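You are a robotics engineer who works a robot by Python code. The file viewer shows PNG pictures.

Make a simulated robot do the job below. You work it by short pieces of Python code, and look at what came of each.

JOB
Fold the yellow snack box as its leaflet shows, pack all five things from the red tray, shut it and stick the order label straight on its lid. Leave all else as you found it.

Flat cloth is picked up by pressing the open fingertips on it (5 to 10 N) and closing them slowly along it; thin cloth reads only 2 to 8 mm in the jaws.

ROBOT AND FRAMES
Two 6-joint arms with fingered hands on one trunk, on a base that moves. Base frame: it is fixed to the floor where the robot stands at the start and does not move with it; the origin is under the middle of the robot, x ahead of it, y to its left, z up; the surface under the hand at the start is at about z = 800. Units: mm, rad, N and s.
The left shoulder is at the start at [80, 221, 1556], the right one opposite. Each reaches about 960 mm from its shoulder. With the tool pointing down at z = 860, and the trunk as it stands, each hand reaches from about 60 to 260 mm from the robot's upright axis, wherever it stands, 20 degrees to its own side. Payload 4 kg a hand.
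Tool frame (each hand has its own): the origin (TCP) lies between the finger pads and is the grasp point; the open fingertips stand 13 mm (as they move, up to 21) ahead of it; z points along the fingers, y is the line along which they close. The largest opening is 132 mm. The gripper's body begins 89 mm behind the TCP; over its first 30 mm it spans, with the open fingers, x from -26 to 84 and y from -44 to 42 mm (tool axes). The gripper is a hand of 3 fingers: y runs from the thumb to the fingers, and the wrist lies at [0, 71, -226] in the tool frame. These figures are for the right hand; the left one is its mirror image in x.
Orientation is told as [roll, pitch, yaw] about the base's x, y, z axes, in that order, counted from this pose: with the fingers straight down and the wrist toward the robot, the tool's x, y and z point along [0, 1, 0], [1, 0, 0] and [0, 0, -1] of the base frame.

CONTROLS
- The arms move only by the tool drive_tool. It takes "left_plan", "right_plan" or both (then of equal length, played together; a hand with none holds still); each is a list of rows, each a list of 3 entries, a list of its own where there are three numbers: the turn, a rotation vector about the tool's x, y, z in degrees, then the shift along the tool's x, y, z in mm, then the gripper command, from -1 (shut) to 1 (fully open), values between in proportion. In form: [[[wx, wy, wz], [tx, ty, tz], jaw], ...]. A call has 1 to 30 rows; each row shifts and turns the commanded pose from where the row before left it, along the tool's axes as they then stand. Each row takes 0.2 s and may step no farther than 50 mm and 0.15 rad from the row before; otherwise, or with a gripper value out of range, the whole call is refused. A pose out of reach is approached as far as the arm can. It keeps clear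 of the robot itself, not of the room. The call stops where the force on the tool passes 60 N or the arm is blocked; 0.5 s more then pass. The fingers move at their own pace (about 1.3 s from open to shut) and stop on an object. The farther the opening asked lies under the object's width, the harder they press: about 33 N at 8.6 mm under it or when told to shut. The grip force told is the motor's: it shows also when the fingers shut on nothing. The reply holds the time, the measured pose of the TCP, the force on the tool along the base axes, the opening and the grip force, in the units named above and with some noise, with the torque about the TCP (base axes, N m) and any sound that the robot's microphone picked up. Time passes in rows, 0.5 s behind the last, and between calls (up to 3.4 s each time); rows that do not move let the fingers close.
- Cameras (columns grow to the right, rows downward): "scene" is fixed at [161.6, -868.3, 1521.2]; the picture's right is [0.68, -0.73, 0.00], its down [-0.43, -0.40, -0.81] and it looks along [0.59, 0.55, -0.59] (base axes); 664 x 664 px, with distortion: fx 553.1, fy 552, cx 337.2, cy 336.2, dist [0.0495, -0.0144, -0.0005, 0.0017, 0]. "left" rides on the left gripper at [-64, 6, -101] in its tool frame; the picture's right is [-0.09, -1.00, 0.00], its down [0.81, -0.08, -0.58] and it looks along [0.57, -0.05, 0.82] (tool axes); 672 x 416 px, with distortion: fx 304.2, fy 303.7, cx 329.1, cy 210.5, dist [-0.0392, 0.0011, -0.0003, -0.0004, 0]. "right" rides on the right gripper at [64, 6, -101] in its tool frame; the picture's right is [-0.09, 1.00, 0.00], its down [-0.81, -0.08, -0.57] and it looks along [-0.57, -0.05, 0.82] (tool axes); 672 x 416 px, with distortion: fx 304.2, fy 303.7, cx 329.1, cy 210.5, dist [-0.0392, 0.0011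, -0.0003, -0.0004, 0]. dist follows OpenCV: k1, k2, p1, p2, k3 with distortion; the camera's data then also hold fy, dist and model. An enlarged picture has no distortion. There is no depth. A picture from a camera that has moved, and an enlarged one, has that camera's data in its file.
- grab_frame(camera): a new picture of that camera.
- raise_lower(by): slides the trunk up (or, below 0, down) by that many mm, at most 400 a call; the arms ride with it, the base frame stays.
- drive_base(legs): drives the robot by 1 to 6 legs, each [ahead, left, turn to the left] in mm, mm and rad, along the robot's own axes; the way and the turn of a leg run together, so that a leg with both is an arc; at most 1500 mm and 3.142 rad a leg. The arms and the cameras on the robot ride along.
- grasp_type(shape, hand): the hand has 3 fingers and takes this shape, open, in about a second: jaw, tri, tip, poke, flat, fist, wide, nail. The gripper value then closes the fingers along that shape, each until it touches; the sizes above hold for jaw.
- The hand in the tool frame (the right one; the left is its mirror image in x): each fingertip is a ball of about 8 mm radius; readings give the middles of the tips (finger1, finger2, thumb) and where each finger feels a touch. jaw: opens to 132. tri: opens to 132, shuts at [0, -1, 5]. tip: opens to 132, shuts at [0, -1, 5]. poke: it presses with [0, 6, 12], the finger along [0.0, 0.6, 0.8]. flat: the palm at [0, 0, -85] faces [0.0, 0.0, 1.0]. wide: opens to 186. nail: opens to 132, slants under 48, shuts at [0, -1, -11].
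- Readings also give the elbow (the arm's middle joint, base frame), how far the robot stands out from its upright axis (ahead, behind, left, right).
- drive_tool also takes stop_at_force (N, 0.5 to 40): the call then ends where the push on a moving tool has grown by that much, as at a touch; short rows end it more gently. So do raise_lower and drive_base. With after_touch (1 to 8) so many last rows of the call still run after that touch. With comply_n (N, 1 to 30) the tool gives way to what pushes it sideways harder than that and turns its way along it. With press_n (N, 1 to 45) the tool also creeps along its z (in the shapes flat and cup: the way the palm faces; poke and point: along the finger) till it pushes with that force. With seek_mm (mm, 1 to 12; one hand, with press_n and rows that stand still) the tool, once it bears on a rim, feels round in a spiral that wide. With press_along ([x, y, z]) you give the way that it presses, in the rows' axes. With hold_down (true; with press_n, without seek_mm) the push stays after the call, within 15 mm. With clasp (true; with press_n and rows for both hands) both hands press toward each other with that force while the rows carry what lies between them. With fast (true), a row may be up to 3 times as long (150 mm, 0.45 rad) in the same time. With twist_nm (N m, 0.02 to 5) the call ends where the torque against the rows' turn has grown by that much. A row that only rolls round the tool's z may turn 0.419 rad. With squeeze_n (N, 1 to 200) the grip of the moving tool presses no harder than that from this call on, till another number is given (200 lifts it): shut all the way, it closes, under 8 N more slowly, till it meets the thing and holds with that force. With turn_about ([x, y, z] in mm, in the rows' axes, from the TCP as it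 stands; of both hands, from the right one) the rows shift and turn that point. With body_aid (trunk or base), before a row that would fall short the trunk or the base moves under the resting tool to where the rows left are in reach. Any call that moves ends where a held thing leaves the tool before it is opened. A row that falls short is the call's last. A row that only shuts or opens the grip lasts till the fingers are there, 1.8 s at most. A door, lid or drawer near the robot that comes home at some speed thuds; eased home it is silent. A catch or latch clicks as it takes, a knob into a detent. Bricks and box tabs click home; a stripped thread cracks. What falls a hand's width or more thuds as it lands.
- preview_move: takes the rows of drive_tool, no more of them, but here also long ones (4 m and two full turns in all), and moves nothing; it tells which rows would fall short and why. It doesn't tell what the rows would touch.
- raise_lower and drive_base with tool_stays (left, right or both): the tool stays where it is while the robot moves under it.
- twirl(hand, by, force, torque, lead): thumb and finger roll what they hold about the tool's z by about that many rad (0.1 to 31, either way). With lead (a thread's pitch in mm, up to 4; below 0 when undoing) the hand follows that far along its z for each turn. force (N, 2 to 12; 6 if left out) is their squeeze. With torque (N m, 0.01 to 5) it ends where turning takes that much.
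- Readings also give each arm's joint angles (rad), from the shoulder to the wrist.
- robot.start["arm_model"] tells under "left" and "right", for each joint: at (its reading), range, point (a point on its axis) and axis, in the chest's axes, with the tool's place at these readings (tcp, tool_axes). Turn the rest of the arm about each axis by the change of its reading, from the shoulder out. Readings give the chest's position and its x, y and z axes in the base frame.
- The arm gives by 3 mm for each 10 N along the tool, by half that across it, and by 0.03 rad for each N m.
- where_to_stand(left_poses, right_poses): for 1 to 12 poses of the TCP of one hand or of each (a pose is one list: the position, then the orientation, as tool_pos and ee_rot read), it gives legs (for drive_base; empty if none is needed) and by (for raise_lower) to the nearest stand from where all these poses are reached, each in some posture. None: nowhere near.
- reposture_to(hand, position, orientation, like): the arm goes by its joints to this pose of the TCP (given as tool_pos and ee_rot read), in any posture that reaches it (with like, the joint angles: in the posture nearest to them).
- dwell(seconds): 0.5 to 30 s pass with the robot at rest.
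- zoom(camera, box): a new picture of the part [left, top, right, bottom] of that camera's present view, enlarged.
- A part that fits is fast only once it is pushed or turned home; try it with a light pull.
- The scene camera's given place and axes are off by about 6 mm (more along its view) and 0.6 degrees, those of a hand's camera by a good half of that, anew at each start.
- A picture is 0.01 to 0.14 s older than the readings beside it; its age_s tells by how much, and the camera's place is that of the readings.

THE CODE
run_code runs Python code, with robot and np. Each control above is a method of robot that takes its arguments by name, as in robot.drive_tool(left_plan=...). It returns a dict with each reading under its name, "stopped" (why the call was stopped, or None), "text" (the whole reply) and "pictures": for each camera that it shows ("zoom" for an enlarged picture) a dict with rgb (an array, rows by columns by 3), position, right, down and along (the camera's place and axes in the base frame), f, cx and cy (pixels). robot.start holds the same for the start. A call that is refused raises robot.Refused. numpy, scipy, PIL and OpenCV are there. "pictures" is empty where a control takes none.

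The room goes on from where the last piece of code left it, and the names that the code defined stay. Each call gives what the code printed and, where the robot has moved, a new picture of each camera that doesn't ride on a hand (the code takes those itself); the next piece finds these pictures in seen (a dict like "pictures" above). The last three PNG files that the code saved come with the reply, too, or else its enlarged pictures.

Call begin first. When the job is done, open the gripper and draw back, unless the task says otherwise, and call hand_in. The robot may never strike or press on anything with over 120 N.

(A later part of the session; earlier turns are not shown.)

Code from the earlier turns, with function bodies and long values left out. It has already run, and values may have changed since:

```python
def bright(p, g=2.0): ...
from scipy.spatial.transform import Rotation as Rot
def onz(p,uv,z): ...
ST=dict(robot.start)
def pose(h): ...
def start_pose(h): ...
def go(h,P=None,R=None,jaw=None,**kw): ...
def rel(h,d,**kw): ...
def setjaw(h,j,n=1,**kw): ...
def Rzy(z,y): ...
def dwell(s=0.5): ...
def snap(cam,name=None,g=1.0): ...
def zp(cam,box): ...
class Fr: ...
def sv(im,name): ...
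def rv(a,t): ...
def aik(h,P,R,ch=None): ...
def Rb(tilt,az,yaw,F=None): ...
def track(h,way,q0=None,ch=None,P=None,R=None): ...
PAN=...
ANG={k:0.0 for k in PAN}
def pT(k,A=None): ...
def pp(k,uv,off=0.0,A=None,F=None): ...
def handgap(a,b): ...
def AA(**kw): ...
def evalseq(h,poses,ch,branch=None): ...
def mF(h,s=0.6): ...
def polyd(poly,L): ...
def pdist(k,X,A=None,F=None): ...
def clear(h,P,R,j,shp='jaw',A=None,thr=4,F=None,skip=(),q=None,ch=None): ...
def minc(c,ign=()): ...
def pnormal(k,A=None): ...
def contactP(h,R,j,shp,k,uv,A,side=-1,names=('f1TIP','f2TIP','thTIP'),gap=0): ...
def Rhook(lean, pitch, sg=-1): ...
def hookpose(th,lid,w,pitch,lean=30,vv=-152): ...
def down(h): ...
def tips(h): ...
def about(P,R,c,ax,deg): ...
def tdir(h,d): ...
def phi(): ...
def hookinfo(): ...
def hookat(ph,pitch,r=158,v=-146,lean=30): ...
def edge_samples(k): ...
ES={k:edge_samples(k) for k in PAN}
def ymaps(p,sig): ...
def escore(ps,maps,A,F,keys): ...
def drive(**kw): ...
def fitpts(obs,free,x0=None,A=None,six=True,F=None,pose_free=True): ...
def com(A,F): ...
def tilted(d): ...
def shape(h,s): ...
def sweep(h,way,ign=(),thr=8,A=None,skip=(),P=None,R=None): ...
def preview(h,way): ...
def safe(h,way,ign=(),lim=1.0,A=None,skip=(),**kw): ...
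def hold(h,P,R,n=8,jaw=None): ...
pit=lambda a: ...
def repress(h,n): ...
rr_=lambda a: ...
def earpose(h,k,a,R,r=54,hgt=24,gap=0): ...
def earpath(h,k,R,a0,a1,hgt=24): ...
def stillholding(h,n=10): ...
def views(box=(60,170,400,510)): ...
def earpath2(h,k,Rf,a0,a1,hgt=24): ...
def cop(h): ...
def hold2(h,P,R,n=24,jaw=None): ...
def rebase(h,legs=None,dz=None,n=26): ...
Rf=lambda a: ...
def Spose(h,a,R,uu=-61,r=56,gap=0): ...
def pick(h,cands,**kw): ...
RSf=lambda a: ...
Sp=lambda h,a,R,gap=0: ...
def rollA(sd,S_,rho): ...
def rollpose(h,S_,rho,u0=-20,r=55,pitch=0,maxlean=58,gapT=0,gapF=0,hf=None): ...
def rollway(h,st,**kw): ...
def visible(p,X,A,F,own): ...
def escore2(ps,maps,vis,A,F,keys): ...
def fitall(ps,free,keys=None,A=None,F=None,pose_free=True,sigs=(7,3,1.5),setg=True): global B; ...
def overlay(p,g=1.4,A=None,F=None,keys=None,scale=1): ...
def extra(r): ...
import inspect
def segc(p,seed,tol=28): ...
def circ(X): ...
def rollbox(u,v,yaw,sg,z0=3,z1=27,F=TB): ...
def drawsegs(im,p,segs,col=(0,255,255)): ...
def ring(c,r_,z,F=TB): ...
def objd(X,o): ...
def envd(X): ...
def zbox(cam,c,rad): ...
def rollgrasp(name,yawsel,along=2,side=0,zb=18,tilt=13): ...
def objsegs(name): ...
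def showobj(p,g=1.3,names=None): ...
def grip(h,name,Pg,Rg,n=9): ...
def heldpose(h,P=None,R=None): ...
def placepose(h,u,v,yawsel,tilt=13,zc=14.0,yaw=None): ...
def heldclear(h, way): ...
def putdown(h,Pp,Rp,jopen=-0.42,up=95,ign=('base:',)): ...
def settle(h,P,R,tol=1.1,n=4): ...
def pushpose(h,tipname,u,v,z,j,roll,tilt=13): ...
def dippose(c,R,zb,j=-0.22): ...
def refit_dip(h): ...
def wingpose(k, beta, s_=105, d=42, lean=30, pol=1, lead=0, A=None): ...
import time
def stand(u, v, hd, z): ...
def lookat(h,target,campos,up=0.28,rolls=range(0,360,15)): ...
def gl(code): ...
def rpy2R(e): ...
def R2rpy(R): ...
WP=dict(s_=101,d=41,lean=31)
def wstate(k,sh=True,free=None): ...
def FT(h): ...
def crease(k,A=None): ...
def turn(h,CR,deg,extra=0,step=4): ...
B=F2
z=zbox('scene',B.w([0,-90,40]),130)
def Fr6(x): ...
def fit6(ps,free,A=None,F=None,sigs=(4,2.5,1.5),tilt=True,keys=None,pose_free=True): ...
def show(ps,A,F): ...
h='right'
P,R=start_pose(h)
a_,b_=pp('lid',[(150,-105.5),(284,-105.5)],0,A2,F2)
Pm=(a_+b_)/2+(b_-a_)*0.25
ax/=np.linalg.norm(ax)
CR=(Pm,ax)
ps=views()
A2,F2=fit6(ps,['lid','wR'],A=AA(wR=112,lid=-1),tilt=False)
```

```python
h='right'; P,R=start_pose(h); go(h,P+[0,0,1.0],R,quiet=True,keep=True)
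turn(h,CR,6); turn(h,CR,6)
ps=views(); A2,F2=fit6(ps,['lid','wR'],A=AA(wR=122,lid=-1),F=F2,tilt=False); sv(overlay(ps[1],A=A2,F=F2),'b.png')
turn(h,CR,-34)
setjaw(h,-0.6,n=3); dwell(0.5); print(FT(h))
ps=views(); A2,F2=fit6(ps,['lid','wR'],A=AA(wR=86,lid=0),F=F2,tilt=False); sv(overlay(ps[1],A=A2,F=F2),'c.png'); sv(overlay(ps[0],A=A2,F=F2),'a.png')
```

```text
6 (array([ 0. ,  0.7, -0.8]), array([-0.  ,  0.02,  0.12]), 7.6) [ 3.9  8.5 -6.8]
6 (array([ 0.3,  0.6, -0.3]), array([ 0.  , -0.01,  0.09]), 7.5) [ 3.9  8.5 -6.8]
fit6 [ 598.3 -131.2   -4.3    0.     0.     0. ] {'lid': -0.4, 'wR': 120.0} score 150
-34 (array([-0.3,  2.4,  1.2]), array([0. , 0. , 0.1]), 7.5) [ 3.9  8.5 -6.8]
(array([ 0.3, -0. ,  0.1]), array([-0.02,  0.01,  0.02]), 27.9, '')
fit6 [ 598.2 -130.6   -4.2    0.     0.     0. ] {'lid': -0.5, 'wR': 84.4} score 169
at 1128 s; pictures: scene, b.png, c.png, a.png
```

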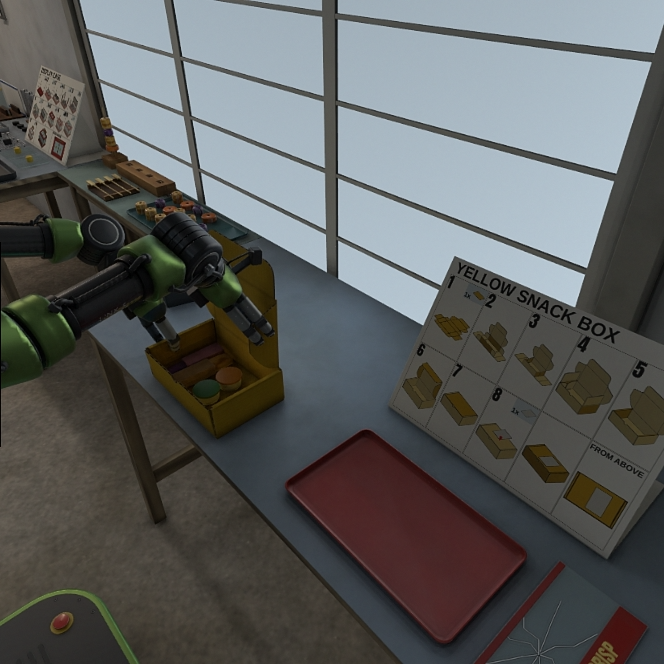

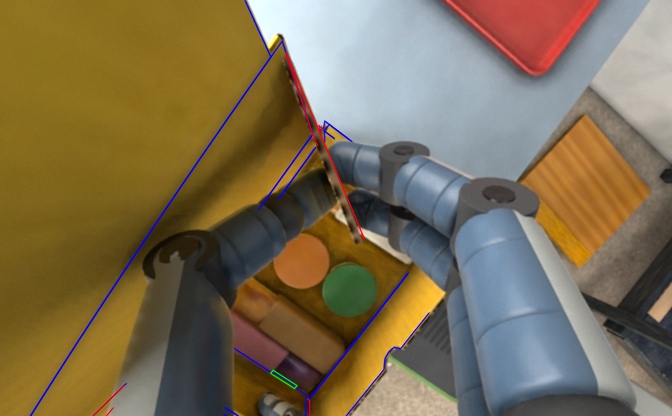

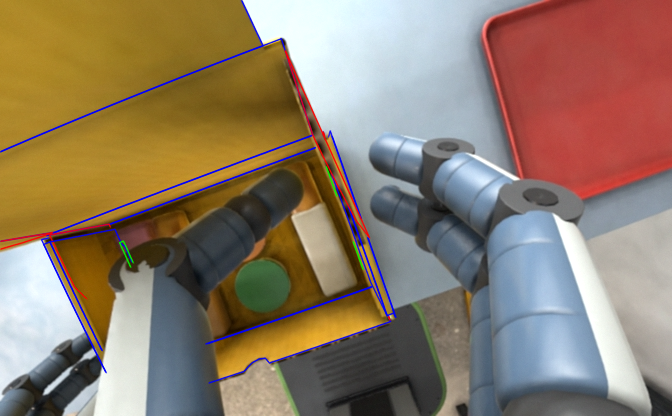

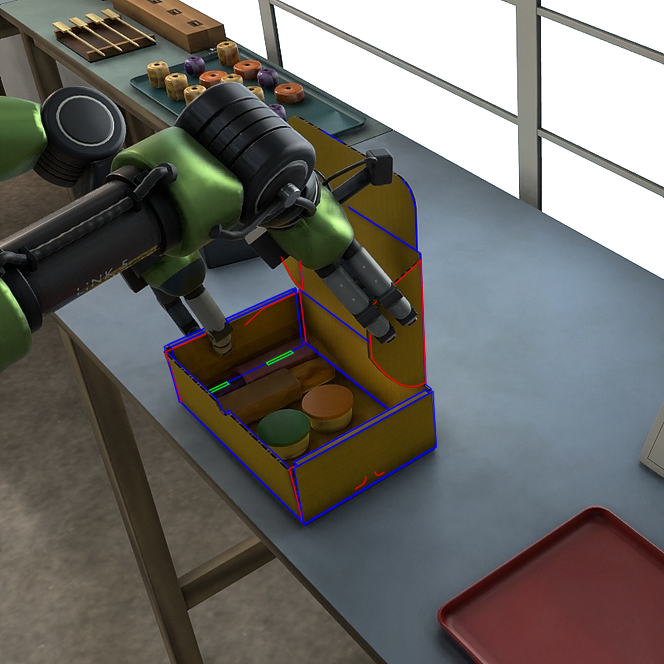

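```python
B=F2; ANG.update(lid=A2['lid'],wR=86)
h='right'; P,R=pose(h)
safe(h,[(P-R[:,2]*45,R,-0.3)],step=15)
safe(h,[(B.w([-45,-100,200]),Rb(25,0,-90),0.6)]); dwell(0.8)
print(B.b(snap('right')['position']).round(1))
z=zp('right',[230,0,440,130]); 
p=snap('right'); A2,F2=fit6([p,z],['lid','wR'],tilt=False,sigs=(2.5,1.5)); sv(overlay(p,A=A2,F=F2),'a.png'); sv(overlay(z,A=A2,F=F2),'b.png'); sv(bright(z,1.5),'c.png')
```

```text
R [ 611.1 -230.  1018.5] [  28.3   -3.2 -110. ] F [-0.6  0.6  0.1] w 47.2 g 0.0 q [-0.26  0.02  0.    1.71  0.4  -1.05  1.83]
  R [ 546.9 -225.4  998.1] [ 25.    0.  -93.9] F [-0.3  0.5  0.2] w 104.2 g 0.1 q [-0.16 -0.11  0.    1.8   0.67 -1.23  1.48]
[ -31.5 -101.7  317.1]
fit6 [ 597.1 -128.3   -4.1    0.     0.     0. ] {'lid': 0.2, 'wR': 83.8} score 90
at 1131 s; pictures: scene, a.png, b.png, c.png
```

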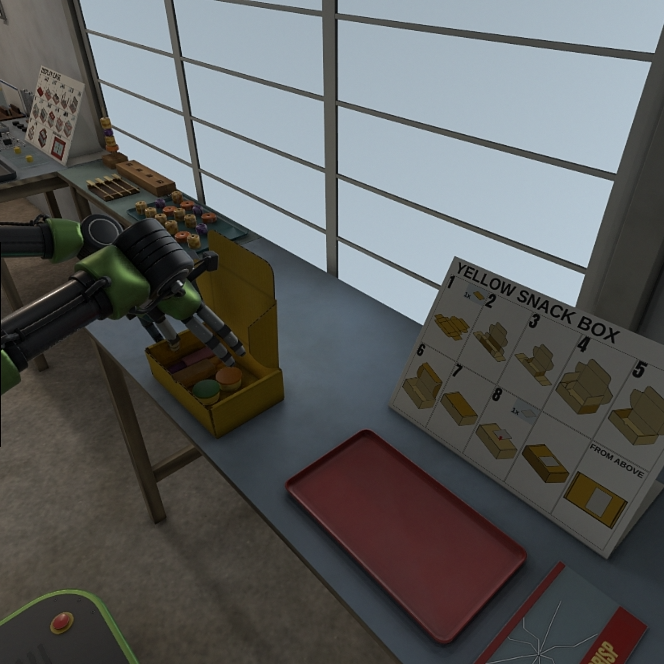

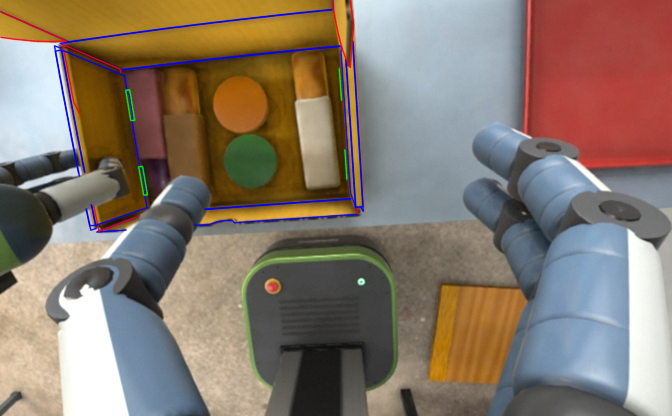

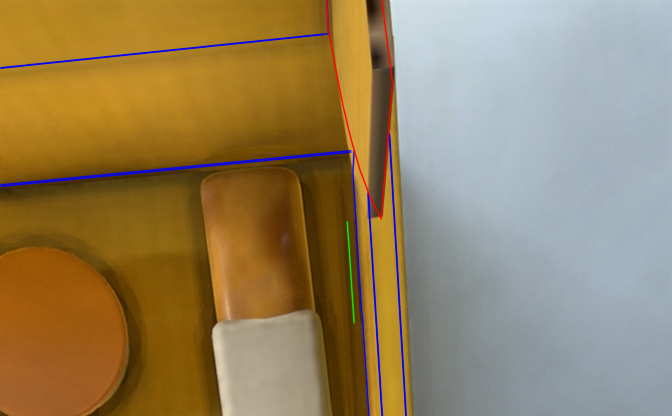

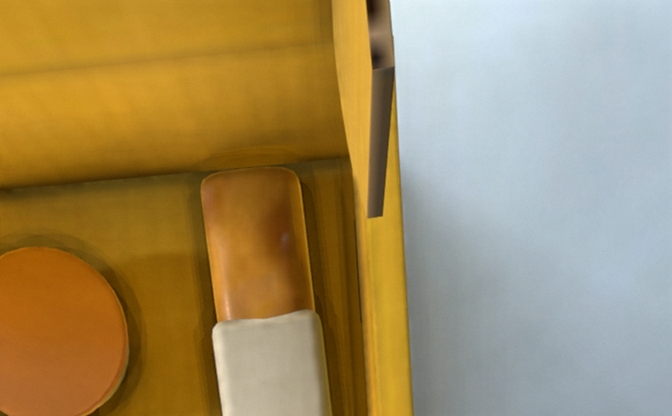

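```python
print('wing edge',F2.b(onz(z,[(382.5,68)],800+188.2)).round(1),F2.b(onz(z,[(375,217)],800+136.2)).round(1))
print('crease foot, inner face',F2.b(onz(z,[(333,42)],800+73)).round(1))
print('roll inner edge',F2.b(onz(z,[(368,230),(378,410)],800+74.5)).round(1),'outer',F2.b(onz(z,[(401,230),(413,410)],800+74.5)).round(1))
print('white roll',F2.b(onz(z,[(301,180),(320,318),(329,410)],800+22)).round(1))
```

```text
wing edge [[  22.  -111.2  188.2]] [[  18.7 -111.3  136.2]]
crease foot, inner face [[  75.4 -106.5   73. ]]
roll inner edge [[  32.6 -111.9   74.5]
 [  -9.8 -111.5   74.5]] outer [[  31.9 -119.9   74.5]
 [ -10.5 -120.3   74.5]]
white roll [[ 61.7 -95.   22. ]
 [ 22.7 -97.6  22. ]
 [ -4.2 -98.3  22. ]]
at 1131 s; pictures: none, as the robot has not moved
```

```python
ANG.update(wR=86.6,lid=0.3); B=Fr(597.5,-130.6,-4.15,800)
h='left'; setjaw(h,-0.5,n=3,squeeze_n=200); dwell(0.5); rel(h,[0,0,45],step=15,quiet=True)
Pw,Rw=wingpose('wL',1,lead=30,**WP)
way=[(B.w([-25,170,150]),Rb(15,-30,85),-0.3),(B.w([40,225,190]),Rb(22,-70,55),-0.3),(Pw+B.R@np.array([0,60,10]),Rw,-0.3)]
print(sweep(h,way+[(Pw,Rw,-0.3)]),preview(h,way+[(Pw,Rw,-0.3)]))
safe(h,way)
safe('right',[(B.w([-50,-113,115]),Rb(30,0,-90),-0.4)]); dwell(0.6)
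ps=views(); A2,F2=fit6(ps[1:],['lid','wL'],tilt=False); show(ps,A2,F2)
```

```text
({}, (np.float64(97.8), 'thm', 'thTIP')) ok
  L [692.1  70.2 987.7] [-30.1   1.4  26.8] F [ 0.7 -0.1 -0.5] w 46.2 g 0.0 q [ 0.22  0.61  0.    0.75  0.66 -1.93  0.19]
  R [ 539.6 -238.9  914.4] [ 30.1   0.1 -94.3] F [-0.3  0.3 -0.1] w 43.1 g 13.0 q [-0.13 -0.15  0.    1.56  0.8  -0.98  1.18]
fit6 [ 599.7 -130.7   -5.     0.     0.     0. ] {'lid': -1.2, 'wL': 1.5} score 80
at 1139 s; pictures: scene, a.png, b.png, c.png
```

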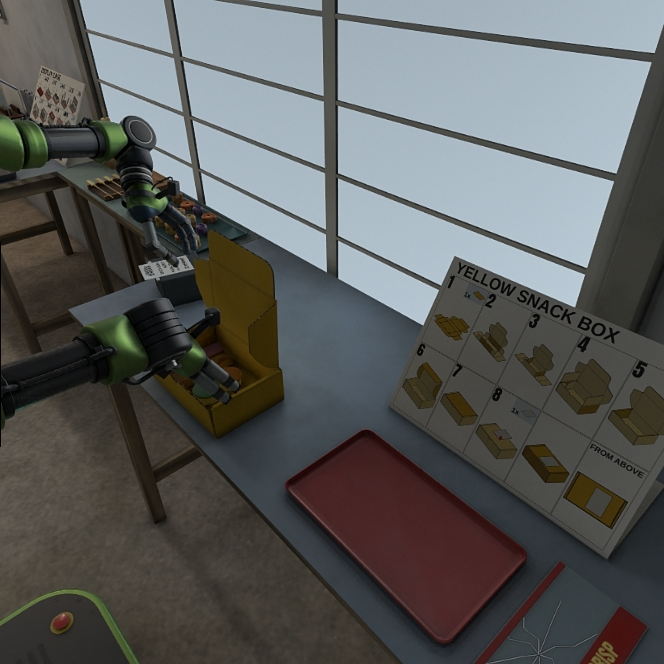

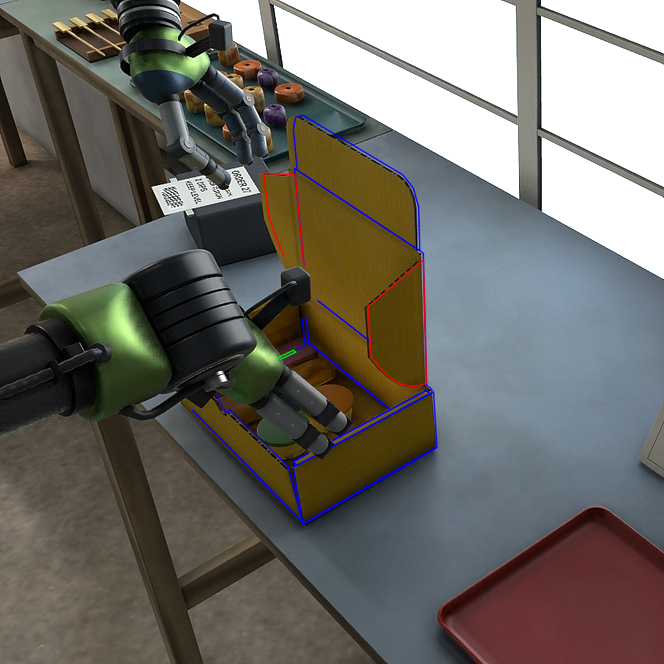

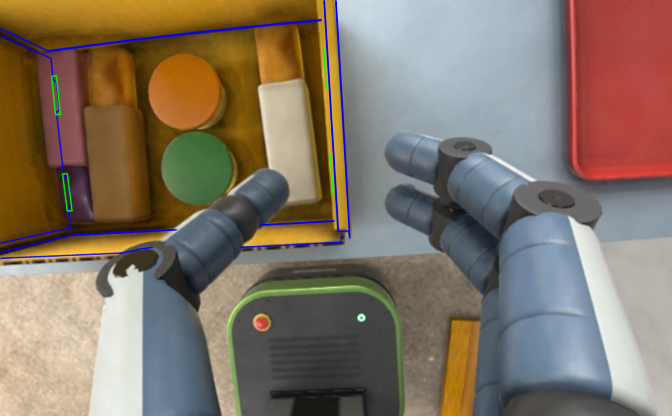

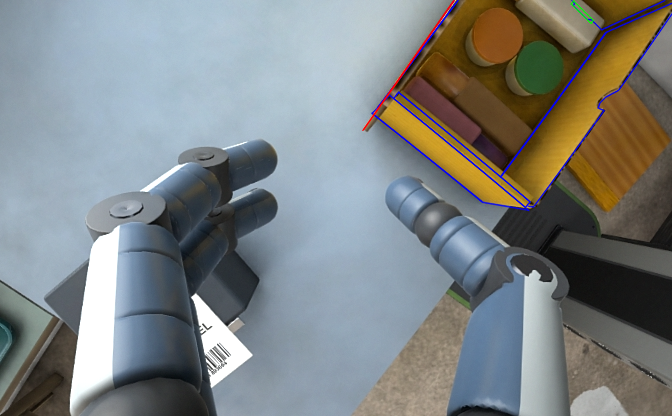

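```python
B=Fr(598.6,-130.6,-4.5,800); ANG.update(lid=0,wL=0.5)
h='left'; Pw,Rw=wingpose('wL',1,lead=30,**WP)
safe(h,[(Pw+B.R@np.array([0,25,4]),Rw,-0.3),(Pw,Rw,-0.45)],step=15); settle(h,Pw,Rw)
for b,j in ((2,-0.6),(6,-0.75),(10,-0.87),(13,-1)):
    P_,R_=wingpose('wL',b,lead=31-b,**WP); go(h,P_,R_,j,quiet=True,keep=True,tail=1,squeeze_n=200); print(b,j,FT(h))
print(np.round(ST['left_fingertips'],1).tolist())
P,R=start_pose(h); go(h,P-[0,0,0.8],R,quiet=True,keep=True); print(FT(h))
ps=views(); A2,F2=fit6(ps,['lid','wL'],A=AA(wL=14,lid=-1),tilt=False); show(ps,A2,F2)
```

```text
L [688.8  12.2 976. ] [-30.    1.9  26.9] F [-0.1 -0.1  0.4] w 34.6 g 0.0 q [ 0.12  0.59  0.    0.74  0.71 -1.86  0.26]
settled [-0.4  0.2  1.6]
2 -0.6 (array([-0.2,  0.1, -0.1]), array([0.02, 0.  , 0.01]), 25.0, '')
6 -0.75 (array([-0.3, -0.2,  0.2]), array([ 0.03, -0.01,  0.01]), 16.4, '')
10 -0.87 (array([-0.1,  1. ,  0.2]), array([-0.01, -0.04, -0.02]), 7.7, 'left_touch: [-, [13.2, 5.4, 4.6], [-4.0, -5.4, 4.3]]')
13 -1 (array([-0.3, -0.3, -0.1]), array([ 0.06, -0.01, -0.09]), 6.2, 'left_touch: [[-9.8, -1.5, 2.3], [13.1, 4.3, 2.9], [-1.2, -1.7, 2.4]]')
[[-11.7, 3.6, 3.1], [11.9, 9.7, 4.0], [0.6, -6.9, 1.1]]
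(array([-0.5, -0.2, -0.3]), array([ 0.01, -0.01, -0.06]), 6.2, 'left_touch: [[-9.8, -2.0, 2.0], [12.8, 5.5, 3.0], [-1.2, -1.9, 3.3]]')
fit6 [ 596.4 -127.8   -2.7    0.     0.     0. ] {'lid': -2.6, 'wL': 11.5} score 177
at 1152 s; pictures: scene, a.png, b.png, c.png
```

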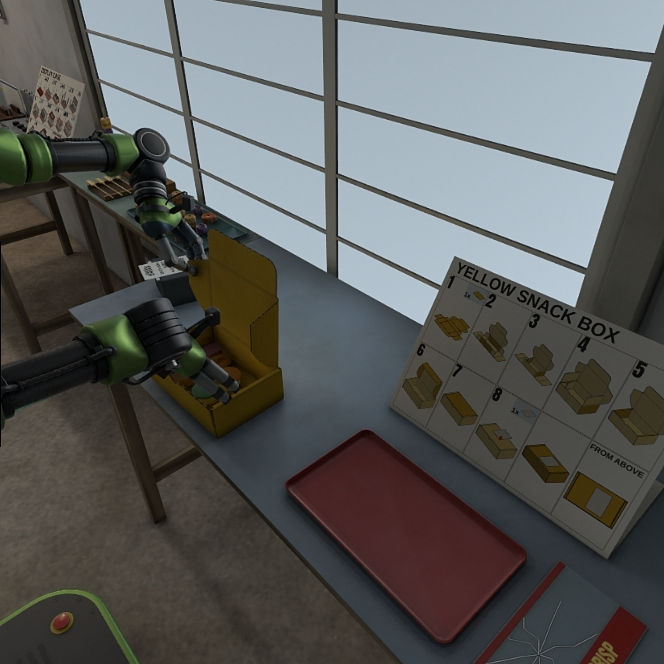

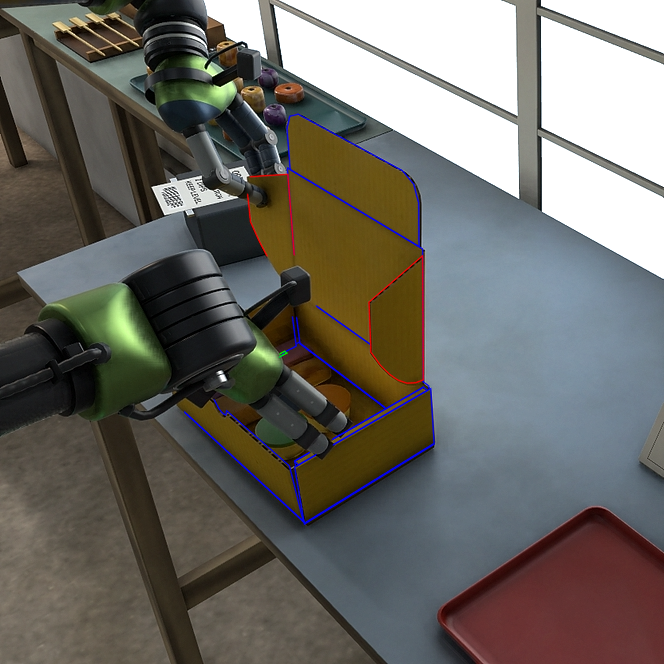

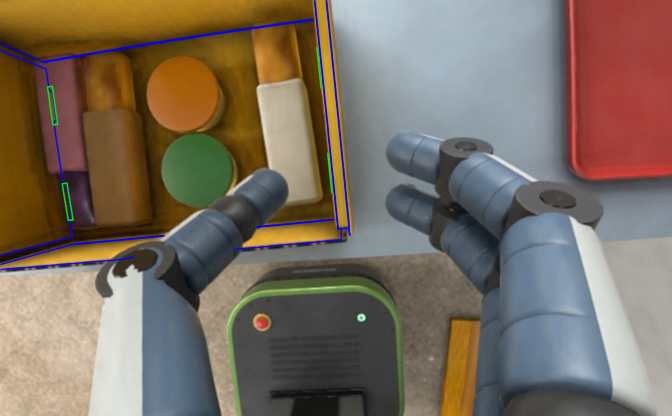

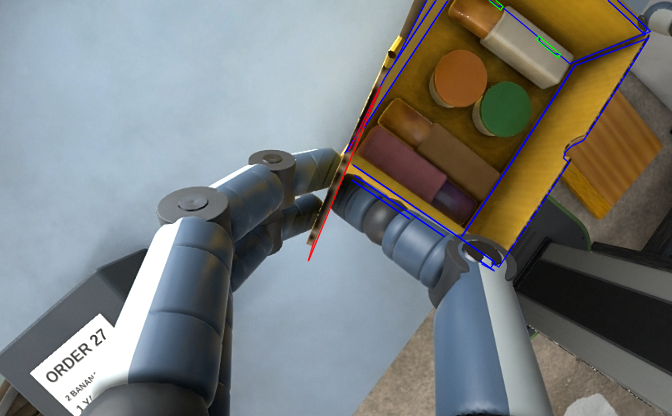

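```python
B=F2; ANG.update(lid=A2['lid'],wL=A2['wL'])
h='right'; R=Rb(30,0,-90); safe(h,[(B.w([-45,-113,92]),R,-0.5),(B.w([-38,-113,62]),R,-0.5)],step=15); settle(h,B.w([-38,-113,62]),R)
setjaw(h,-1,n=1,squeeze_n=8); dwell(0.5); print(FT(h),tips(h).round(1)); print(FT('left'))
z=zp('left',[270,20,430,270]); sv(bright(z,1.4),'a.png'); sv(overlay(z),'b.png'); print(z['rgb'].shape)
```

```text
R [ 551.9 -238.5  862.8] [ 30.   -0.1 -92.7] F [0.6 0.3 0.6] w 33.2 g 0.0 q [-0.12 -0.06  0.    1.31  0.89 -0.9   1.01]
settled [0.3 0.2 1.4]
(array([-0. , -0.9, -0.2]), array([-0.05,  0.01,  0.  ]), 6.9, 'right_touch: [[11.3, 8.6, 4.7], [-10.6, 7.0, 4.4], [-0.1, -2.2, 3.0]]') [[ -25.8 -125.5   65.7]
 [ -46.6 -124.1   55.2]
 [ -36.5 -102.5   61.9]]
(array([-0. ,  1.2,  0.4]), array([ 0.01, -0.04, -0.06]), 6.0, 'left_touch: [[-10.0, -1.6, 0.5], [12.5, 4.0, 3.1], [-0.2, -1.8, 3.1]]')
(416, 672, 3)
at 1163 s; pictures: scene, a.png, b.png
```

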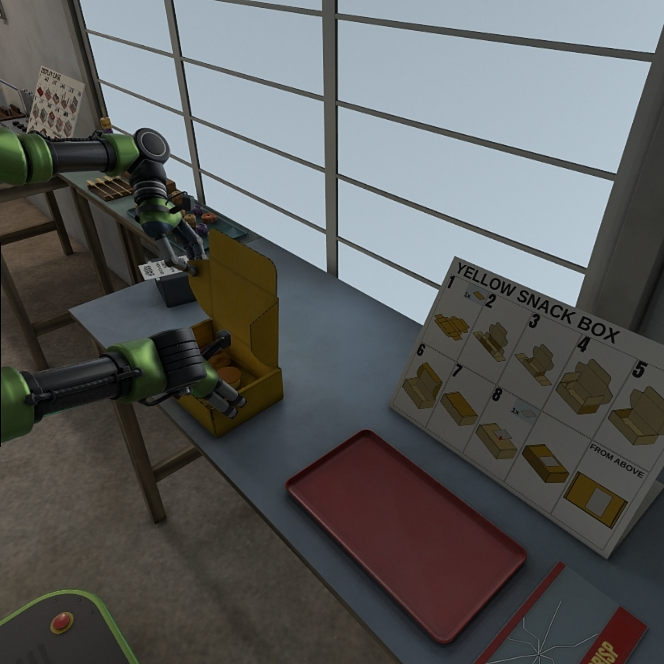

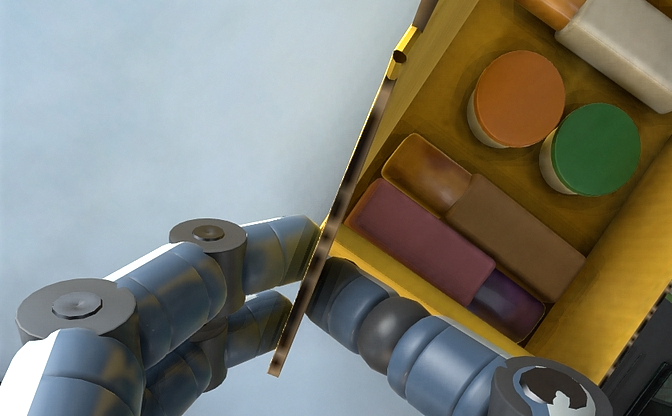

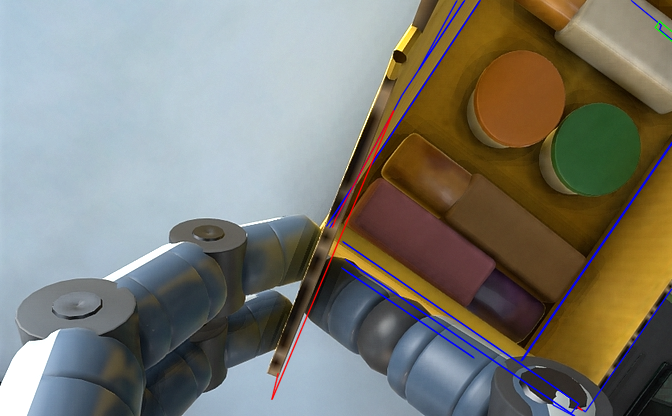

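```python
c_out=onz(z,[(273,375)],800+188.2)[0]; c_in=onz(z,[(390,78)],800+209.8)[0]; c_lid=onz(z,[(399,55)],800+217)[0]
print(B.b(c_out).round(1),B.b(c_in).round(1),B.b(c_lid).round(1),B.b(pp('lid',[(284,105.5)])).round(1),B.b(pp('wL',[(262,167.5)])).round(1), np.linalg.norm((c_out-c_in)[:2]))
dirw=(c_out-c_in)[:2]; dirw/=np.linalg.norm(dirw); Pm=np.r_[c_out[:2]-62*dirw,990]; print(B.b(Pm).round(1),np.degrees(np.arctan2(*(B.R.T@np.r_[dirw,0])[:2]*[-1,1])))
ax=np.array([0.04,0,1.]); ax/=np.linalg.norm(ax); CR=(Pm,ax)
h='left'
def zlevel(h,lo=-0.3,hi=2.0):
    for i in range(3):
        fz=mF(h,0.5)[0][2]
        if lo<=fz<=hi: break
        P,R=start_pose(h); go(h,P+[0,0,np.clip((fz-0.8)*0.4,-0.8,1.2)],R,quiet=True,keep=True)
for i in range(3): turn(h,CR,16); print('   R',FT('right')[:2]); zlevel(h)
ps=views(); A2,F2=fit6(ps,['lid','wL'],A=AA(wL=60,lid=-1),tilt=False); show(ps,A2,F2)
```

```text
[ 77.1 161.5 188.2] [ 92.1 101.3 209.8] [ 93.  100.7 217. ] [[ 88.5 105.5 209.8]] [[ 74.4 166.2 188.8]] 62.033953886342026
[ 92.1 101.3 190. ] 14.055262461309463
16 (array([ 0.4,  1.6, -0.1]), array([ 0.04, -0.02, -0.08]), 6.0) [ 4.3  9.  -7.8]
   R (array([-0.1, -1.8,  0.2]), array([ 0.01,  0.01, -0.03]))
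16 (array([ 0. ,  1.3, -0.3]), array([ 0.03,  0.  , -0.09]), 6.0) [ 4.3  9.  -7.8]
   R (array([-0. , -1.2,  0. ]), array([-0.01,  0.02,  0.  ]))
16 (array([-0.6,  1. ,  1.4]), array([ 0.04, -0.01, -0.07]), 6.1) [ 4.3  8.4 -7.8]
   R (array([-0.3, -1. , -0. ]), array([-0.03, -0.02, -0.03]))
fit6 [ 598.6 -130.2   -3.9    0.     0.     0. ] {'lid': -1.8, 'wL': 65.3} score 186
at 1175 s; pictures: scene, a.png, b.png, c.png
```

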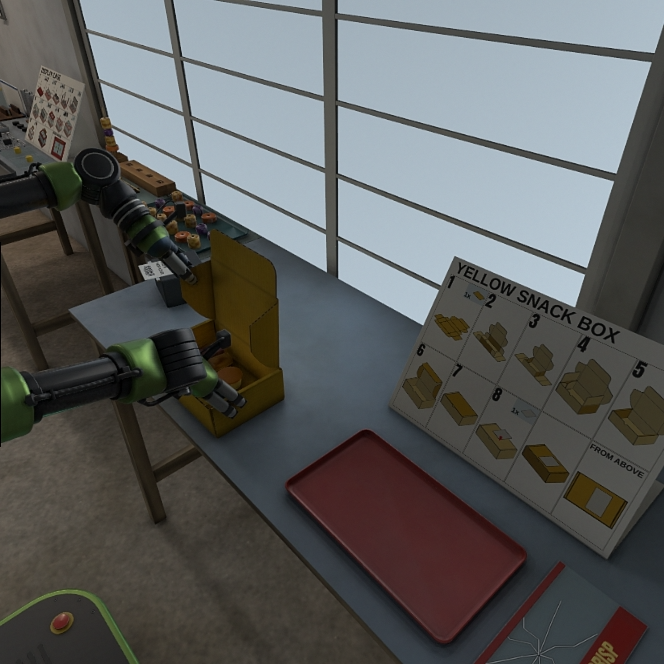

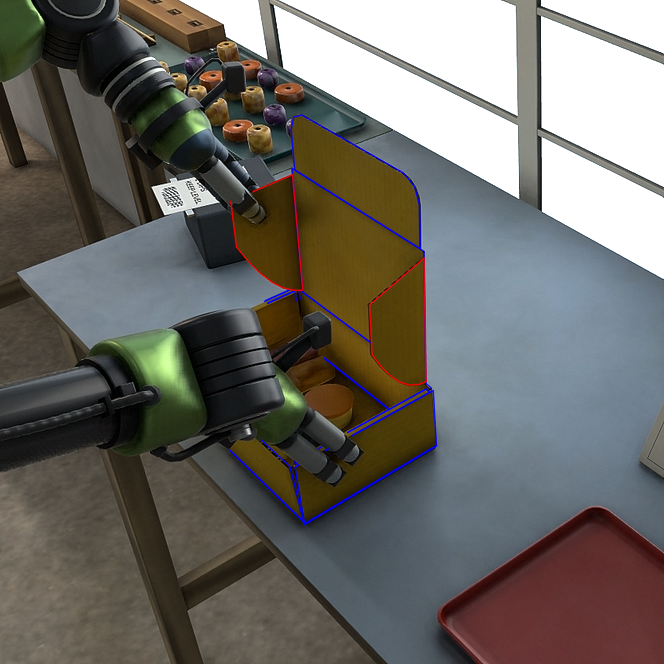

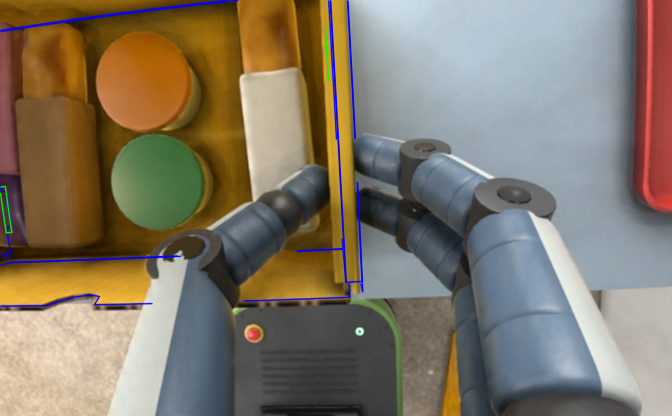

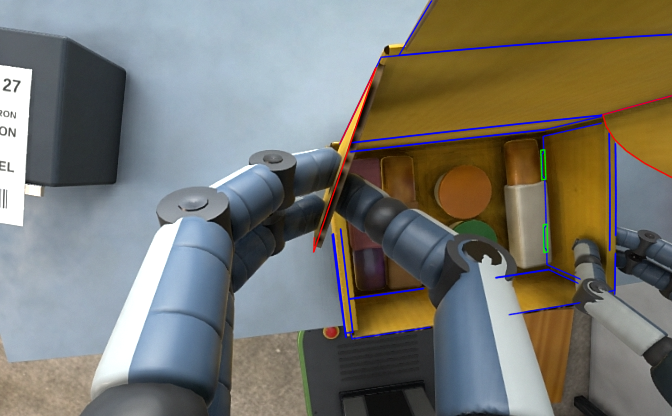

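```python
h='left'; P,R=start_pose(h); Q=rv(CR[1],np.radians(58)); Pe,Re=CR[0]+Q@(P-CR[0]),Q@R
print(handgap((Pe,Re,-0.95),(*pose('right'),-0.9)),preview(h,[(CR[0]+rv(CR[1],np.radians(a))@(P-CR[0]),rv(CR[1],np.radians(a))@R) for a in (20,40,58)]))
for a in (16,16,14): turn(h,CR,a); zlevel(h)
ps=views(); A2,F2=fit6(ps,['lid','wL'],A=AA(wL=110,lid=-1),F=F2,tilt=False); show(ps,A2,F2)
```

```text
(np.float64(100.7), 'clamp', 'cam') ok
16 (array([-0.7,  0.9,  0.1]), array([ 0.06,  0.02, -0.05]), 6.1) [ 4.3  8.4 -7.8]
16 (array([-1.4,  0.9,  2.6]), array([ 0.07,  0.02, -0.07]), 6.1) [ 4.3  8.4 -7.8]
14 (array([-0.9,  0.3, -0.6]), array([ 0.07,  0.08, -0.07]), 6.0) [ 4.3  8.4 -7.8]
fit6 [ 598.1 -131.4   -3.8    0.     0.     0. ] {'lid': -2.0, 'wL': 112.2} score 172
at 1186 s; pictures: scene, a.png, b.png, c.png
```

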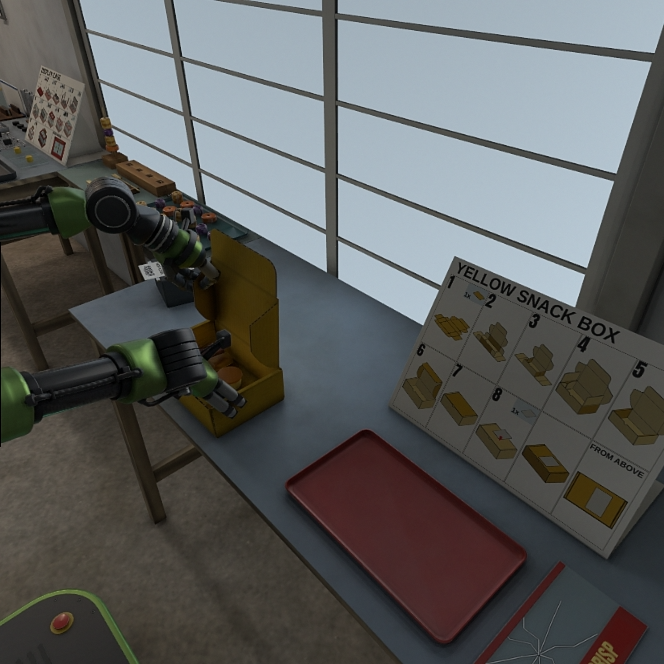

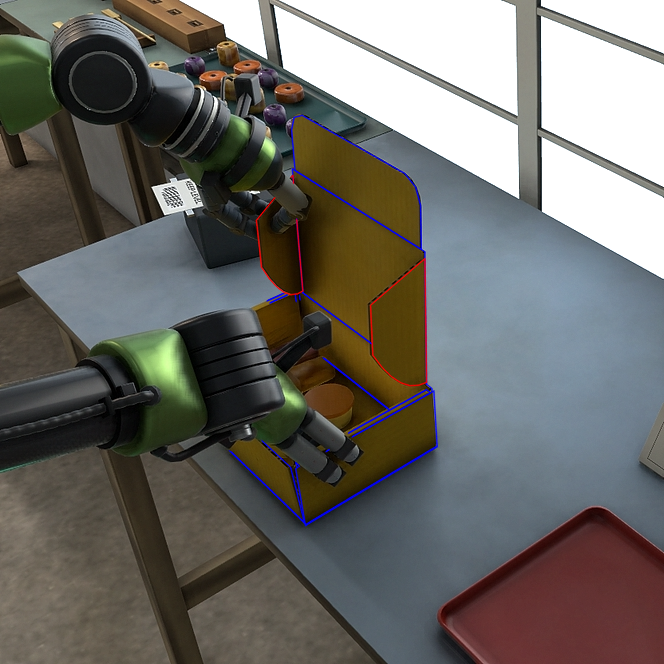

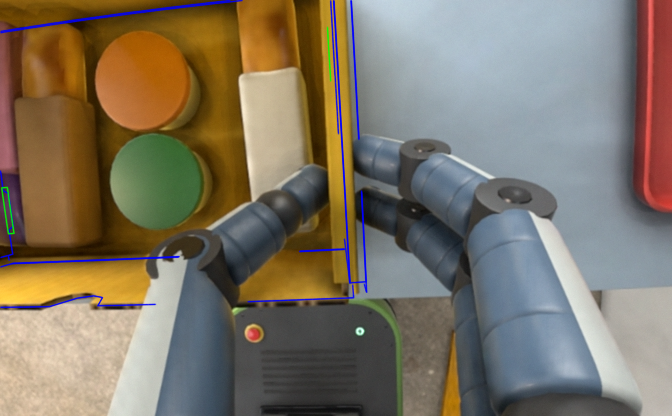

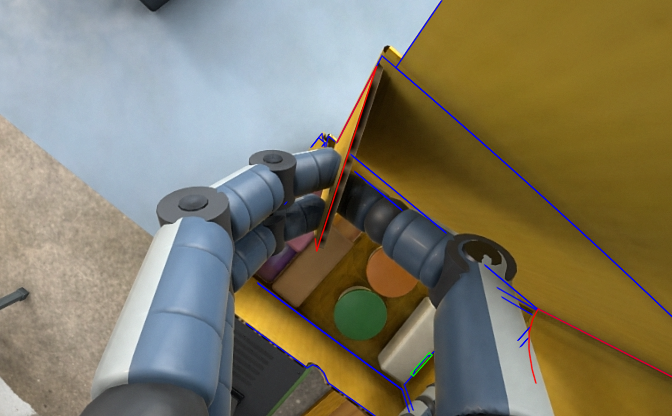

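```python
h='left'; turn(h,CR,5.5); turn(h,CR,5.5); turn(h,CR,-34)
setjaw(h,-0.6,n=3); dwell(0.5); print(FT(h))
B=F2; ANG.update(lid=-0.5,wL=86)
P,R=pose(h); safe(h,[(P-R[:,2]*45,R,-0.3)],step=15)
safe(h,[(B.w([-45,104,200]),Rb(25,0,90),0.6)]); dwell(0.8)
p=snap('left'); print(B.b(p['position']).round(1))
z=zp('left',[230,0,440,130]); ps=views(); A2,F2=fit6(ps,['lid','wL','wR','K'],tilt=False,sigs=(2.5,1.5)); sv(overlay(ps[0],A=A2,F=F2),'a.png'); sv(overlay(p,A=A2,F=F2),'b.png'); sv(bright(z,1.5),'c.png')
```

```text
5.5 (array([-0.6,  0.7, -0.3]), array([0.02, 0.04, 0.  ]), 6.0) [ 4.3  8.4 -7.8]
5.5 (array([-0.7,  1.2, -0.4]), array([0.06, 0.02, 0.  ]), 5.5) [ 4.3  8.4 -7.8]
-34 (array([-0.2, -0.4, -0.5]), array([-0.04,  0.03, -0.02]), 5.5) [ 4.3  8.4 -7.8]
(array([-0. ,  0. , -0.1]), array([ 0.01,  0.01, -0.01]), 26.7, '')
  L [ 628.3  -33.  1018.8] [-28.9  -0.4  97.3] F [-0.4 -0.1 -0.3] w 45.9 g 0.1 q [-0.19  0.    0.    1.72  0.53 -1.07  1.68]
  L [ 560.7  -26.5 1000.1] [-24.8   0.4  86.2] F [-1.4  0.4  0.2] w 105.1 g 0.0 q [-0.13 -0.12  0.    1.82  0.68 -1.24  1.48]
[-26.5 112.2 324.1]
fit6 [ 599.4 -129.7   -4.3    0.     0.     0. ] {'lid': -1.1, 'wL': 90.1, 'wR': 86.7, 'K': 88.2} score 214
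at 1198 s; pictures: scene, a.png, b.png, c.png
```

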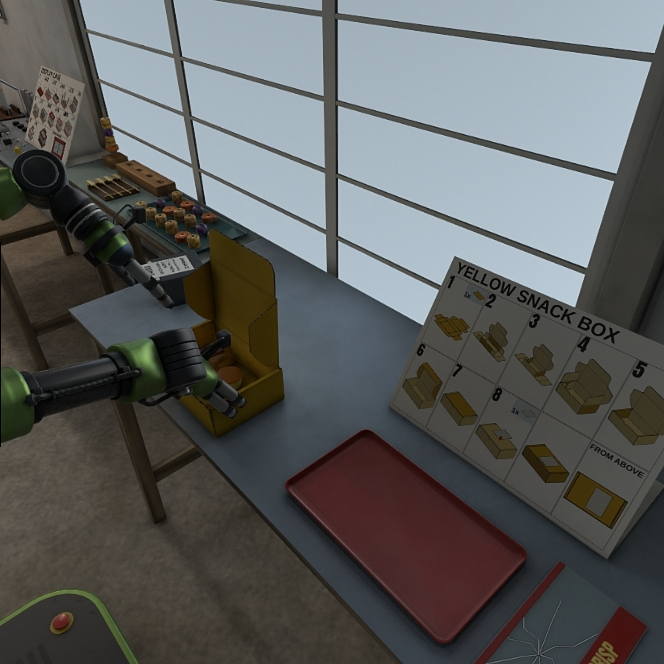

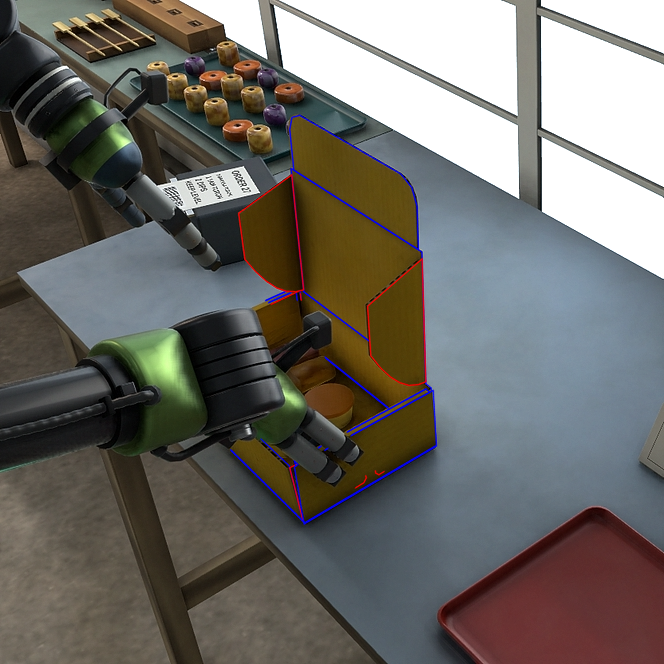

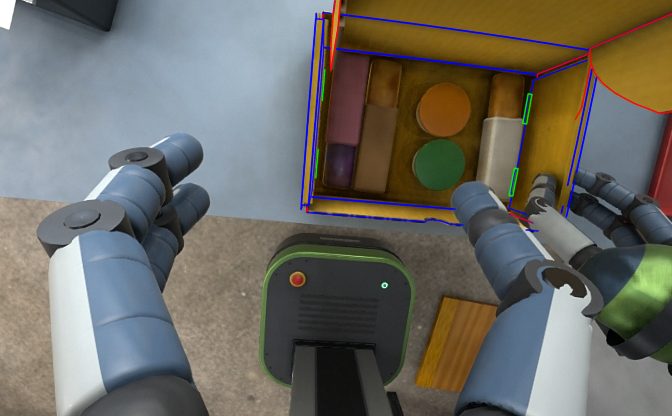

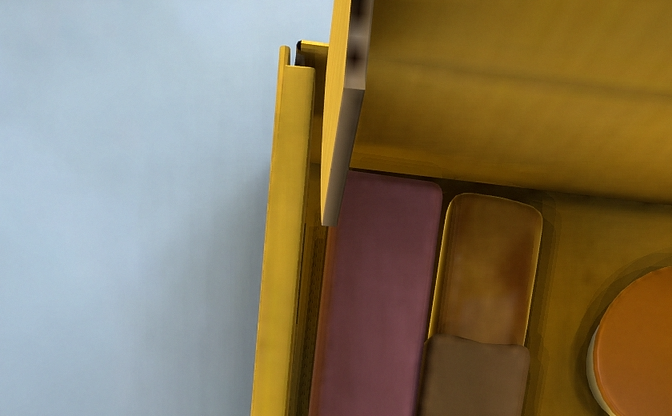

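```python
print('wing edge',F2.b(onz(z,[(354,89)],800+188.2)).round(1),F2.b(onz(z,[(328,225)],800+136.2)).round(1))
print('crease foot outer',F2.b(onz(z,[(329,45)],800+73)).round(1))
print('roll inner edge',F2.b(onz(z,[(315,70),(287,410)],800+74.5)).round(1),'outer',F2.b(onz(z,[(278,70),(252,410)],800+74.5)).round(1))
print('pink',F2.b(onz(z,[(331,240),(312,410)],800+22)).round(1))
B=F2; ANG.update(A2); ANG['wL']=90
def tuckpose(gam,v=-78,t=36,lean=0,pol=1,lead=0,A=None,sg=-1):
    # pinch on the tuck flap; lean=0: hand comes from the side sg, lean=90: from the flap's free edge; pol=1: fingers on the outer face
    A=dict(A or ANG); A['tuck']=gam; c=pp('tuck',(291+t,v),0,A)[0]; A['tuck']=gam+lead; M=B.R@pT('tuck',A)[0]
    z=-sg*np.cos(np.radians(lean))*M[:,1]-np.sin(np.radians(lean))*M[:,0]; R=Rzy(z,-pol*M[:,2]); return c-R@np.array([0,0,4.5]),R
t0=time.time(); res=[]
for hh,sg in (('left',1),):
 for pol in (1,-1):
  for lean in (0,20,40,60,90):
    seq=[tuckpose(g,v=78*sg,lean=lean,pol=pol,lead=l,sg=sg) for g,l in ((0,15),(35,15),(70,15),(102,15))]
    for u_ in (-700,-600,-500):
      for v_ in (-150,-5,140,280):
          for z_ in (1300,1440,1580):
            m=evalseq(hh,seq,stand(u_,v_,0,z_)); 
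            if m[1]<0.5: res.append((round(float(m[0]),2),round(float(m[1]),2),hh,pol,lean,u_,v_,z_,'A' if m[2] is not None and m[2][0][5]<0 else 'B'))
res.sort(reverse=True)
for pol in (1,-1):
    for r_ in [a for a in res if a[3]==pol][:8]: print(r_)
    print('here',[a for a in res if a[3]==pol and a[5:7]==(-600,-5)][:5])
print(time.time()-t0)
```

```text
wing edge [[ 24.  103.8 188.2]] [[ 20.4 104.  136.2]]
crease foot outer [[ 77.6 105.5  73. ]]
roll inner edge [[ 71.1 108.4  74.5]
 [ -9.  108.3  74.5]] outer [[ 70.1 117.3  74.5]
 [ -9.9 117.3  74.5]]
pink [[ 46.   98.9  22. ]
 [ -4.2 100.1  22. ]]
(0.32, 0.2, 'left', 1, 20, -500, 280, 1580, 'A')
(0.2, 0.27, 'left', 1, 60, -500, 280, 1580, 'A')
(0.18, 0.35, 'left', 1, 40, -600, 140, 1580, 'A')
(0.15, 0.17, 'left', 1, 20, -600, 280, 1440, 'A')
(0.13, 0.11, 'left', 1, 40, -600, 280, 1440, 'A')
(0.13, 0.05, 'left', 1, 0, -500, 280, 1440, 'A')
(0.12, 0.07, 'left', 1, 20, -500, 280, 1440, 'A')
(0.08, 0.05, 'left', 1, 0, -500, 280, 1300, 'A')
here [(0.03, 0.19, 'left', 1, 40, -600, -5, 1580, 'A'), (-0.05, 0.42, 'left', 1, 60, -600, -5, 1580, 'A'), (-0.1, 0.32, 'left', 1, 90, -600, -5, 1580, 'A'), (-0.26, 0.09, 'left', 1, 20, -600, -5, 1440, 'A'), (-0.31, 0.12, 'left', 1, 40, -600, -5, 1440, 'A')]
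(0.55, 0.18, 'left', -1, 0, -500, 280, 1300, 'B')
(0.52, 0.15, 'left', -1, 20, -600, 140, 1300, 'B')
(0.47, 0.16, 'left', -1, 40, -700, -5, 1300, 'B')
(0.46, 0.16, 'left', -1, 20, -500, 140, 1300, 'B')
(0.44, 0.16, 'left', -1, 40, -600, -5, 1300, 'B')
(0.38, 0.16, 'left', -1, 0, -600, 280, 1300, 'B')
(0.36, 0.1, 'left', -1, 90, -500, 280, 1300, 'B')
(0.35, 0.12, 'left', -1, 0, -500, 140, 1300, 'B')
here [(0.44, 0.16, 'left', -1, 40, -600, -5, 1300, 'B'), (0.3, 0.11, 'left', -1, 20, -600, -5, 1300, 'B'), (0.15, 0.16, 'left', -1, 40, -600, -5, 1440, 'B'), (0.09, 0.37, 'left', -1, 60, -600, -5, 1440, 'B'), (0.06, 0.37, 'left', -1, 60, -600, -5, 1300, 'B')]
12.269448280334473
at 1198 s; pictures: none, as the robot has not moved
```

```python
t0=time.time(); res=[]
GL=((3,28),(35,18),(70,16),(102,16))
for lean,v_t in ((55,55),(70,55),(90,40),(90,0)):
    seq=[tuckpose(g,v=v_t,t=44,lean=lean,pol=1,lead=l,sg=1) for g,l in GL]
    print(lean,v_t,[{k:v for k,v in clear('left',*s_,-0.6,A=AA(tuck=g),thr=6).items() if not k.startswith('tuck')} for s_,(g,l) in zip(seq,GL)])
    for u_ in (-680,-600,-530):
      for v_ in (-80,-5,70,140):
          for z_ in (1500,1578):
            m=evalseq('left',seq,stand(u_,v_,0,z_),'A'); 
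            res.append((round(float(m[0]),2),round(float(m[1]),2),lean,v_t,u_,v_,z_))
res.sort(reverse=True)
for r_ in res[:12]: print(r_)
print('here',[a for a in res if a[4:]==(-600,-5,1578)])
print(time.time()-t0)
```

```text
55 55 [{}, {}, {}, {'wL:thp': 4.5}]
70 55 [{}, {}, {}, {}]
90 40 [{}, {}, {}, {}]
90 0 [{}, {}, {}, {}]
(0.27, 0.39, 55, 55, -680, -5, 1578)
(0.26, 0.53, 55, 55, -600, 140, 1578)
(0.23, 1.44, 55, 55, -680, 140, 1500)
(0.22, 1.37, 70, 55, -680, -5, 1578)
(0.22, 0.4, 70, 55, -600, 140, 1578)
(0.22, 0.3, 55, 55, -680, -80, 1578)
(0.2, 0.29, 90, 40, -680, 140, 1500)
(0.19, 0.52, 70, 55, -680, 140, 1500)
(0.18, 0.94, 55, 55, -530, 140, 1578)
(0.17, 0.25, 90, 0, -680, 70, 1500)
(0.16, 0.6, 70, 55, -680, -80, 1578)
(0.16, 0.56, 90, 40, -680, -80, 1578)
here [(0.08, 0.37, 55, 55, -600, -5, 1578), (0.06, 0.24, 90, 0, -600, -5, 1578), (0.06, 0.14, 70, 55, -600, -5, 1578), (0.03, 0.26, 90, 40, -600, -5, 1578)]
2.6180505752563477
at 1198 s; pictures: none, as the robot has not moved
```

```python
h='left'; TP=dict(v=55,t=45,lean=70,pol=1,sg=1)
for lead in (30,36,42,50):
    Pt,Rt_=tuckpose(0,lead=lead,**TP); print(lead,[np.round(q,2).tolist() for q in aik(h,Pt,Rt_) if q[5]<0],[np.round(q,2).tolist() for q in aik(h,Pt+[0,0,45],Rt_) if q[5]<0],clear(h,Pt,Rt_,-0.3,thr=6))
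Pt,Rt_=tuckpose(0,lead=36,**TP); Ph,Rh=tuckpose(0,lead=52,**TP)
way=[(B.w([-40,110,290]),Rb(40,0,60),-0.2),(B.w([10,80,325]),Rh,-0.2),(Ph+[0,0,52],Rh,-0.2),(Ph+[0,0,15],Rh,-0.2),(Pt,Rt_,-0.3)]
print(sweep(h,way),preview(h,way),np.round(track(h,way)[:2],2))
```

```text
30 [[-0.15, 0.44, 0.0, 1.32, 0.33, -1.96, 0.06]] [[-0.15, 0.46, 0.0, 1.43, 0.35, -2.08, 0.1]] {}
36 [[-0.16, 0.38, 0.0, 1.41, 0.3, -1.88, 0.04]] [[-0.16, 0.4, 0.0, 1.51, 0.32, -2.0, 0.08]] {}
42 [[-0.17, 0.31, 0.0, 1.49, 0.28, -1.79, 0.01]] [[-0.17, 0.33, 0.0, 1.59, 0.29, -1.91, 0.05]] {}
50 [[-0.18, 0.23, 0.0, 1.56, 0.25, -1.65, -0.02]] [[-0.18, 0.25, 0.0, 1.67, 0.25, -1.77, 0.01]] {}
({}, (np.float64(114.4), 'thTIP', 'body')) ok [0.12 0.07]
at 1198 s; pictures: scene
```

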